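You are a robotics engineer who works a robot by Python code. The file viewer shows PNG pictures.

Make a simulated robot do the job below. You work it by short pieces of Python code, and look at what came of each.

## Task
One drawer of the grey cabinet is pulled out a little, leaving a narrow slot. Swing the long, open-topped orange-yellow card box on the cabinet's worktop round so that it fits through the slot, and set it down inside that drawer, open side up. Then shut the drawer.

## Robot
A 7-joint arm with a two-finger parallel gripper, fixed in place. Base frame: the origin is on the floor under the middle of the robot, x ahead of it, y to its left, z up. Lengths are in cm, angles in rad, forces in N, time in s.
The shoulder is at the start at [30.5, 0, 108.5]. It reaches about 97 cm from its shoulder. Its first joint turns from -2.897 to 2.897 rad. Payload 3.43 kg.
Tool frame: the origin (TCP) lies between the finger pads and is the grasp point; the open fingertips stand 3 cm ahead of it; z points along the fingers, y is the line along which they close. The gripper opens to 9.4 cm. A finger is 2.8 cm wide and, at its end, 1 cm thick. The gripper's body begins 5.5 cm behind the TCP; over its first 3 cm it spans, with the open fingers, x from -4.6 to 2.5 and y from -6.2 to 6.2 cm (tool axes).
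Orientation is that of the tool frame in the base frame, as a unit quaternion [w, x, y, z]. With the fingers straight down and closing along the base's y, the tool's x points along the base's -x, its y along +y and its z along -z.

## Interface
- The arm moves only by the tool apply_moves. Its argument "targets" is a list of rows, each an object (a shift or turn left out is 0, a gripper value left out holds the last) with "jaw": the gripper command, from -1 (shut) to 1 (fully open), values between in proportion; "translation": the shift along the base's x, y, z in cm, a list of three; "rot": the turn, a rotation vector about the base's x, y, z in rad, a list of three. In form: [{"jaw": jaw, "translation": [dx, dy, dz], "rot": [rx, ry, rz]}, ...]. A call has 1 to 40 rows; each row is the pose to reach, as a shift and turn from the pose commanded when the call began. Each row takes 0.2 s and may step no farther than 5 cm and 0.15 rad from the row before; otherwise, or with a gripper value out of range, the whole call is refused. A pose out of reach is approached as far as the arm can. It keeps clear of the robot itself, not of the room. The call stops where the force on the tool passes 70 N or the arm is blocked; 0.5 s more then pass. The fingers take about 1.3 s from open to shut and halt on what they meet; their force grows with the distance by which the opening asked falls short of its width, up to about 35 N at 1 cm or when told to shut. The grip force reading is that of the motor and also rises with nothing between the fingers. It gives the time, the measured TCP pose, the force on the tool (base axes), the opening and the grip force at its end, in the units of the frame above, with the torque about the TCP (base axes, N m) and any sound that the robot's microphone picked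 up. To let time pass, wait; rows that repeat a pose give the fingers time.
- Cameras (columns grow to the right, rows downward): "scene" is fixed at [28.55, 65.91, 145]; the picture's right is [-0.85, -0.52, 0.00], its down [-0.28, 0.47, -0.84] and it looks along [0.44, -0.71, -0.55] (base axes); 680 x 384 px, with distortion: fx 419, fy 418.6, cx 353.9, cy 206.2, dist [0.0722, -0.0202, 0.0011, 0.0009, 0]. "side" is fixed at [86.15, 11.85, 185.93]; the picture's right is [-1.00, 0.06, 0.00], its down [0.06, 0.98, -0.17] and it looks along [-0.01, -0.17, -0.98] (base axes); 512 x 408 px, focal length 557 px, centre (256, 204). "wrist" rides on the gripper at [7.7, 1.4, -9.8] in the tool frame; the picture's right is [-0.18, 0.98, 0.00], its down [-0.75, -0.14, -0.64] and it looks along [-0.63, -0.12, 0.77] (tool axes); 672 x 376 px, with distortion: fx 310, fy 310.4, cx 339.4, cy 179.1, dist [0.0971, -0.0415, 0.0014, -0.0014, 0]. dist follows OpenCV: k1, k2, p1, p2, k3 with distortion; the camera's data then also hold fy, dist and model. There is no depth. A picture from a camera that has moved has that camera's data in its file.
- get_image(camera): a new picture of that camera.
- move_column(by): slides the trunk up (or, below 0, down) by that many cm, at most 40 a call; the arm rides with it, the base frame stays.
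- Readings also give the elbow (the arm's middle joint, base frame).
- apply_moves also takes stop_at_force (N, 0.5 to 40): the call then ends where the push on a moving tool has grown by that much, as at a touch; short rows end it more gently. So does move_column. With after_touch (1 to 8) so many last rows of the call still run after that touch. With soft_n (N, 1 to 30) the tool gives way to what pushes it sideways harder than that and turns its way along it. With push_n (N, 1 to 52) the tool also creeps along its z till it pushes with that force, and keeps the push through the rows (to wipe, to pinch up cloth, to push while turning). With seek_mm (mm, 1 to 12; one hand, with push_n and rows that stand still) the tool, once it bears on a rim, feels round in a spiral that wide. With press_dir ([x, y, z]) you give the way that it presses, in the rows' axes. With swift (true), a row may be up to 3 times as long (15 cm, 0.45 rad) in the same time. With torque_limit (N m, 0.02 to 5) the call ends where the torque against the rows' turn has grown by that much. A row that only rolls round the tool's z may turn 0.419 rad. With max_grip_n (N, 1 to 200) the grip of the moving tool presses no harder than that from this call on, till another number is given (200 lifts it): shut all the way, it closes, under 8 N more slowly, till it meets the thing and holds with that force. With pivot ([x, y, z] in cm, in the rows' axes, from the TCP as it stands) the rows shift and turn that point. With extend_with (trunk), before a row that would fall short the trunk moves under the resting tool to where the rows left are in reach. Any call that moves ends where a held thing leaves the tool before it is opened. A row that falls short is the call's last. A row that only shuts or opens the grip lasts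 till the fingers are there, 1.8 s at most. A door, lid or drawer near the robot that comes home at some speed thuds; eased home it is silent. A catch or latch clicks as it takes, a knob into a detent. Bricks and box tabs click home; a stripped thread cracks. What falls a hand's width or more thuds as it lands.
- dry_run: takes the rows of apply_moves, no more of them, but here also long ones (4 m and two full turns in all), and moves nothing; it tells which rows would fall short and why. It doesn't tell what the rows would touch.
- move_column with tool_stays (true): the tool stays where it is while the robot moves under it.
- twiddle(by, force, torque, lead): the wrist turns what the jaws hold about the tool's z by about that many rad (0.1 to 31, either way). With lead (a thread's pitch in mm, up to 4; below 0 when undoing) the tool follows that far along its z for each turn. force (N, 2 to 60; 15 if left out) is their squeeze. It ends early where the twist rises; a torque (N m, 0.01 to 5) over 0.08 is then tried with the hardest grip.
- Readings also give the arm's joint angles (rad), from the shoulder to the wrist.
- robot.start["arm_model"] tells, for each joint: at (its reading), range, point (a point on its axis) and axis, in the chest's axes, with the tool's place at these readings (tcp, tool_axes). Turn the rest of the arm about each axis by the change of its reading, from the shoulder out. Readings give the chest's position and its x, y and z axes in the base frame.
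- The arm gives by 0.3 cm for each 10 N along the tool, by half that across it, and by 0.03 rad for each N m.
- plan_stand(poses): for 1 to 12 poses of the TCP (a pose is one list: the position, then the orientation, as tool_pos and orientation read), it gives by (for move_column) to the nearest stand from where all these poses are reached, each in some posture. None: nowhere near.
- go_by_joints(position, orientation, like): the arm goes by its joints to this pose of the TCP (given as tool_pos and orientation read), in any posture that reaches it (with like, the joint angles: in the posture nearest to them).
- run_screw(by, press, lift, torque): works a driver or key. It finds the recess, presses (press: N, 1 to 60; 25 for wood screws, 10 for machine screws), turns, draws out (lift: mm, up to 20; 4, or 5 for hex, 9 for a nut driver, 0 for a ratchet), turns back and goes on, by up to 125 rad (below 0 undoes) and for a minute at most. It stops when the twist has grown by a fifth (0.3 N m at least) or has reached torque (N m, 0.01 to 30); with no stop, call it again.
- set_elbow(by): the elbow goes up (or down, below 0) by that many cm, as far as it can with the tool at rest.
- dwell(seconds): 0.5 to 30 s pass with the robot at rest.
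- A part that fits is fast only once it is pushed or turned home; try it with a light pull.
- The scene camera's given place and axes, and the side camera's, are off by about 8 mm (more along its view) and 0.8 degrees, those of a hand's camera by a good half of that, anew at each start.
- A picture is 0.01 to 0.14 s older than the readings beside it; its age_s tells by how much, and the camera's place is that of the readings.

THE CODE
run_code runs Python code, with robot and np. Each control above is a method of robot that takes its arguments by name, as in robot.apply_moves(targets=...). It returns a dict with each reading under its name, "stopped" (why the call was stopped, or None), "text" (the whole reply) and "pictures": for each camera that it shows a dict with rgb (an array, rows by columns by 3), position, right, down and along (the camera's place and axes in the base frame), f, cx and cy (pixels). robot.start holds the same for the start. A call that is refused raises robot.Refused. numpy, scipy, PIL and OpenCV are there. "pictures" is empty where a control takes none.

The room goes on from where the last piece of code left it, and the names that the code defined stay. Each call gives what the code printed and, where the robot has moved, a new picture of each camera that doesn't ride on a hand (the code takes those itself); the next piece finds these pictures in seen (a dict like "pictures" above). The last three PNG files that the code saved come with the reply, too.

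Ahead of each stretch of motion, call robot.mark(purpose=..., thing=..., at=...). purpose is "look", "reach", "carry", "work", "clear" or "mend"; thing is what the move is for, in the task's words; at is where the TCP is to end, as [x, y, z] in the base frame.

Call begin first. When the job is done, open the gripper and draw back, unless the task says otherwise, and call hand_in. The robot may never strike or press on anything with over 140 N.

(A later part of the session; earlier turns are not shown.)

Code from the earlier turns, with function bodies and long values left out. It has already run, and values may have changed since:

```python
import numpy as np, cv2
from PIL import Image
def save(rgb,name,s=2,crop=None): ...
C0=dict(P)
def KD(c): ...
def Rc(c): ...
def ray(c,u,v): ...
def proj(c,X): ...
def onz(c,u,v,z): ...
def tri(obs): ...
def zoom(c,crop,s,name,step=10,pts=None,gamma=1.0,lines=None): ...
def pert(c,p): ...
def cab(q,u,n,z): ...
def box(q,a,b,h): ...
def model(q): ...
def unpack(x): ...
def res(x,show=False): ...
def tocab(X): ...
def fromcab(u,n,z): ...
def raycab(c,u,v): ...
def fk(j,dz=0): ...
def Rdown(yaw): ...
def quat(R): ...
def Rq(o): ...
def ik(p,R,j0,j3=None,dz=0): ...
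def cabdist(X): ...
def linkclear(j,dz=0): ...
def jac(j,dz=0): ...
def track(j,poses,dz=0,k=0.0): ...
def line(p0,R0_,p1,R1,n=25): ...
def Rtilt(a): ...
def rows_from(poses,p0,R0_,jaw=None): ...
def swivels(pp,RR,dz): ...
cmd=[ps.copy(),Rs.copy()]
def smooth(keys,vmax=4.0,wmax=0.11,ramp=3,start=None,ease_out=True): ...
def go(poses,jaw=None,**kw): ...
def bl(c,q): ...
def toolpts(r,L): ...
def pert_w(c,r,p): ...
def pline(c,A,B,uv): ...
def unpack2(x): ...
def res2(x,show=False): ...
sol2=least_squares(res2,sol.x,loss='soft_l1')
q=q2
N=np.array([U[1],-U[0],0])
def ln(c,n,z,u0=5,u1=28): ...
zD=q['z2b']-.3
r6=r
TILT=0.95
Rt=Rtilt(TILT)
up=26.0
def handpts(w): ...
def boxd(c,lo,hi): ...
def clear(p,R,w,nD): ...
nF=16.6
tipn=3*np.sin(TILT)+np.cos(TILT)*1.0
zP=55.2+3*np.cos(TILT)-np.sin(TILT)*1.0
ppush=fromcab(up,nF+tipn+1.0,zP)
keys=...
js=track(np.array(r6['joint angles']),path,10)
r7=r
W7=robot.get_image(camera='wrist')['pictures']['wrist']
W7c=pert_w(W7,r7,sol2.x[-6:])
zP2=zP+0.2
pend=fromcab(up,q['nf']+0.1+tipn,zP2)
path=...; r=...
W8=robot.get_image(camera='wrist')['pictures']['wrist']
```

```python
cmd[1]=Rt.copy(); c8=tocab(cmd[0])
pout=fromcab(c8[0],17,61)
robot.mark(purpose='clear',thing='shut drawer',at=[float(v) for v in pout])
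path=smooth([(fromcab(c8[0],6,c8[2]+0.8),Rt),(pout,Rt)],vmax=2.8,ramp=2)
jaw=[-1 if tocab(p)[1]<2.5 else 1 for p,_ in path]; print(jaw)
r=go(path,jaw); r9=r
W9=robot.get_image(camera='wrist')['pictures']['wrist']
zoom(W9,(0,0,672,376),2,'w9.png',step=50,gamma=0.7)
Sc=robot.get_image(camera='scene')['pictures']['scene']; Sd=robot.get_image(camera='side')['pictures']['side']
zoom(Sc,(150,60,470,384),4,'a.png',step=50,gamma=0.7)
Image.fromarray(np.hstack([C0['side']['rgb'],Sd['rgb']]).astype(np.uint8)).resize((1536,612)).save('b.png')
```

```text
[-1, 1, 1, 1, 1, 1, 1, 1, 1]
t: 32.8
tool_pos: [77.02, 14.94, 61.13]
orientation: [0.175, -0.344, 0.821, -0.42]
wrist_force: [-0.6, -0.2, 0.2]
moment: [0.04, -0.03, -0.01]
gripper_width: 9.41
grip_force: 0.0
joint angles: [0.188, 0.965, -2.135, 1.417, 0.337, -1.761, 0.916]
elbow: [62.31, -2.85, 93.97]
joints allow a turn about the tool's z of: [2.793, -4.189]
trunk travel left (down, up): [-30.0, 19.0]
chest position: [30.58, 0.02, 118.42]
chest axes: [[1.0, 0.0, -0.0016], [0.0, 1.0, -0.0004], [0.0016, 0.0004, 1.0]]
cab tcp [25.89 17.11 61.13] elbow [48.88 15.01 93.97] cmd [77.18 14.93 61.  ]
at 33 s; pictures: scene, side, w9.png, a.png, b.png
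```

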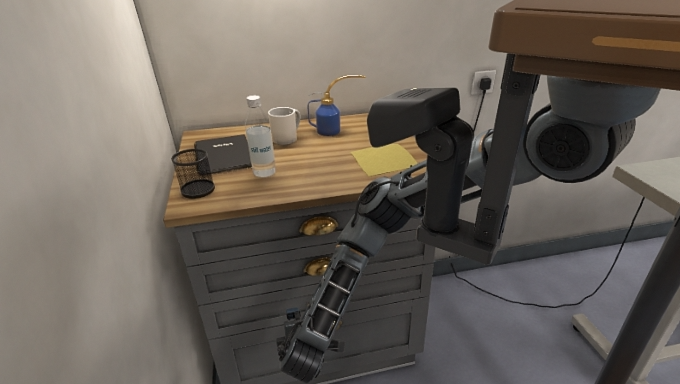

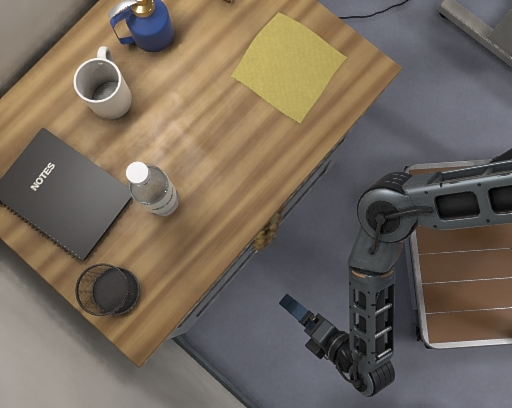

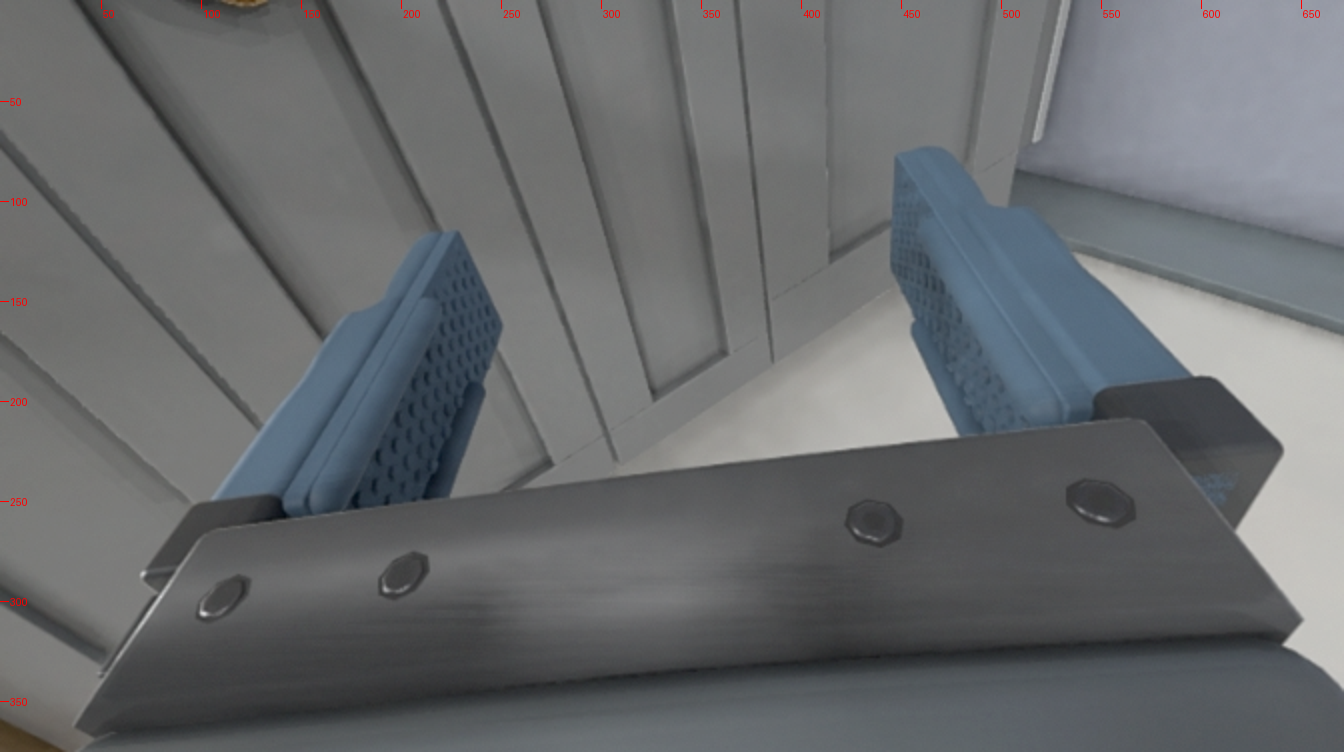

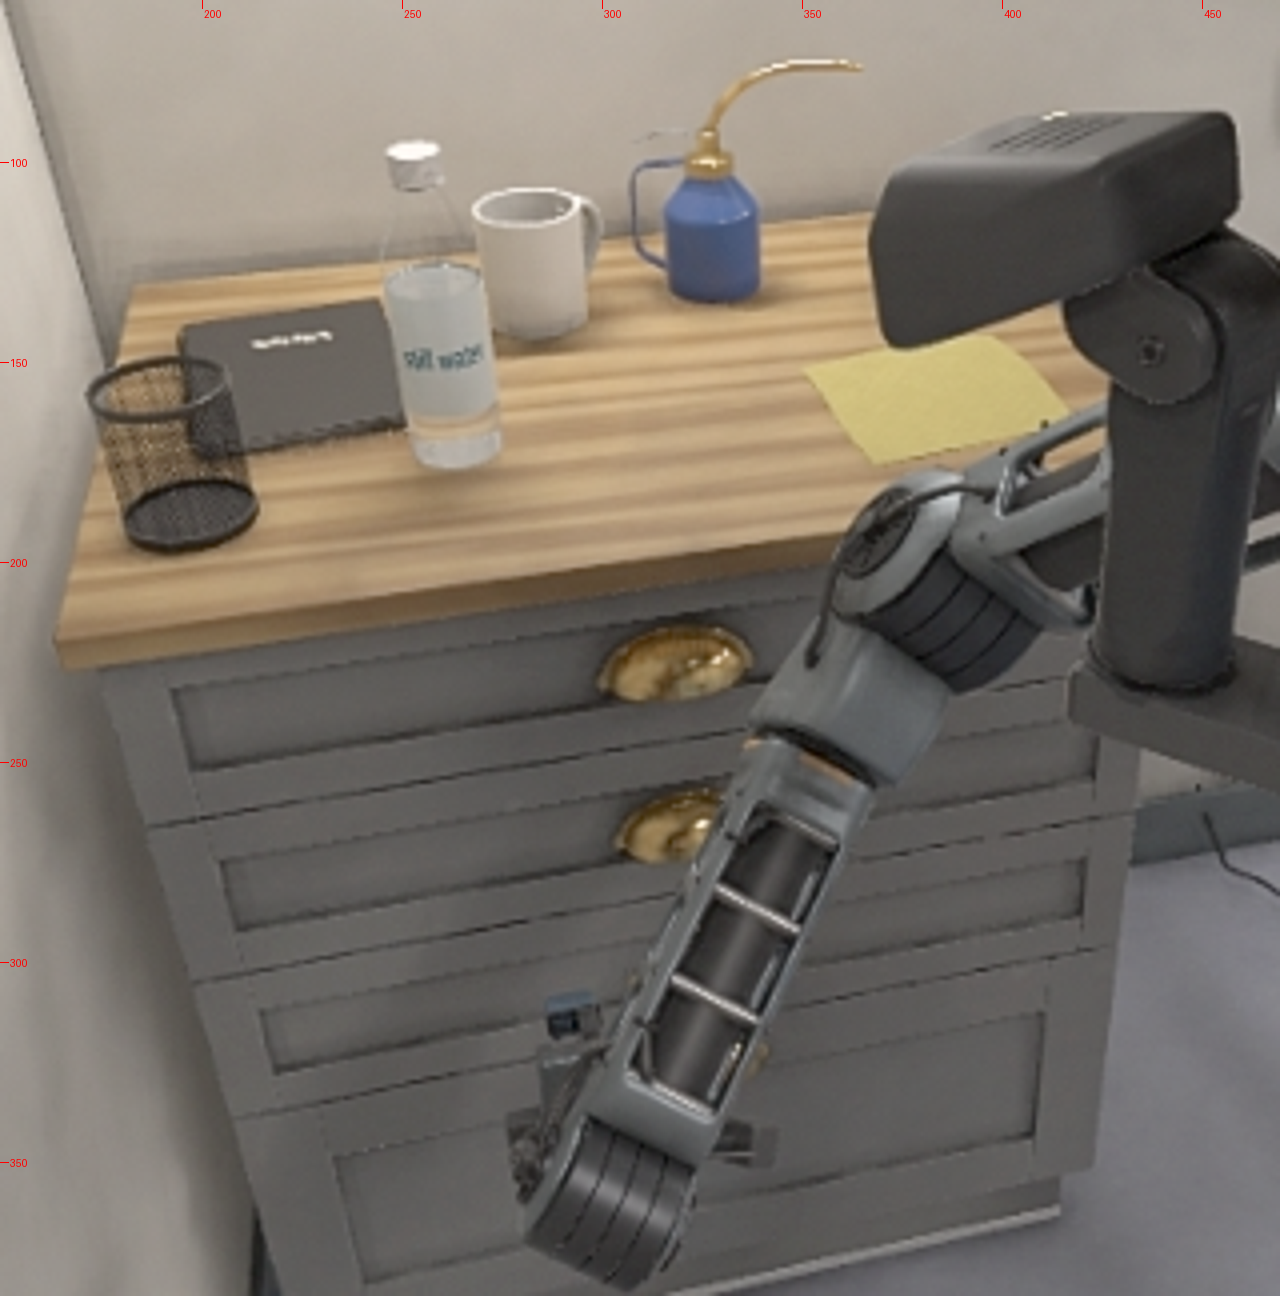

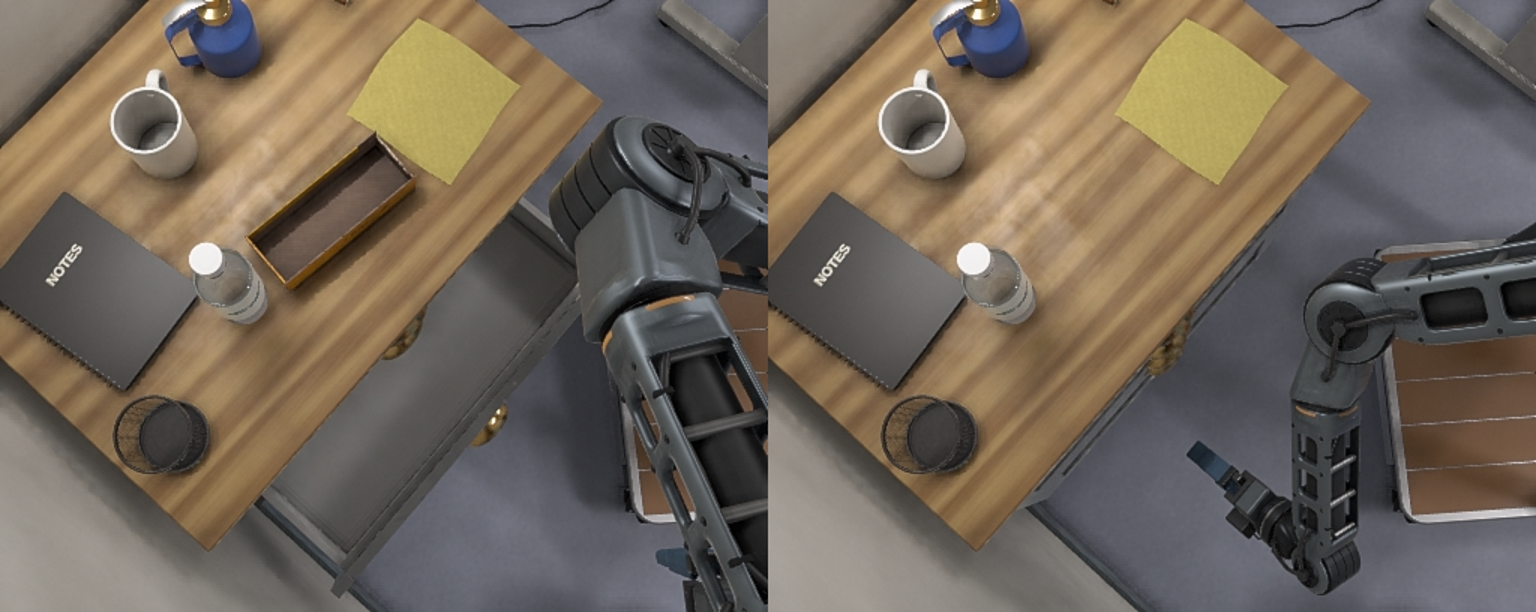

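Request:
hand_in()

```text
Handed in.
```

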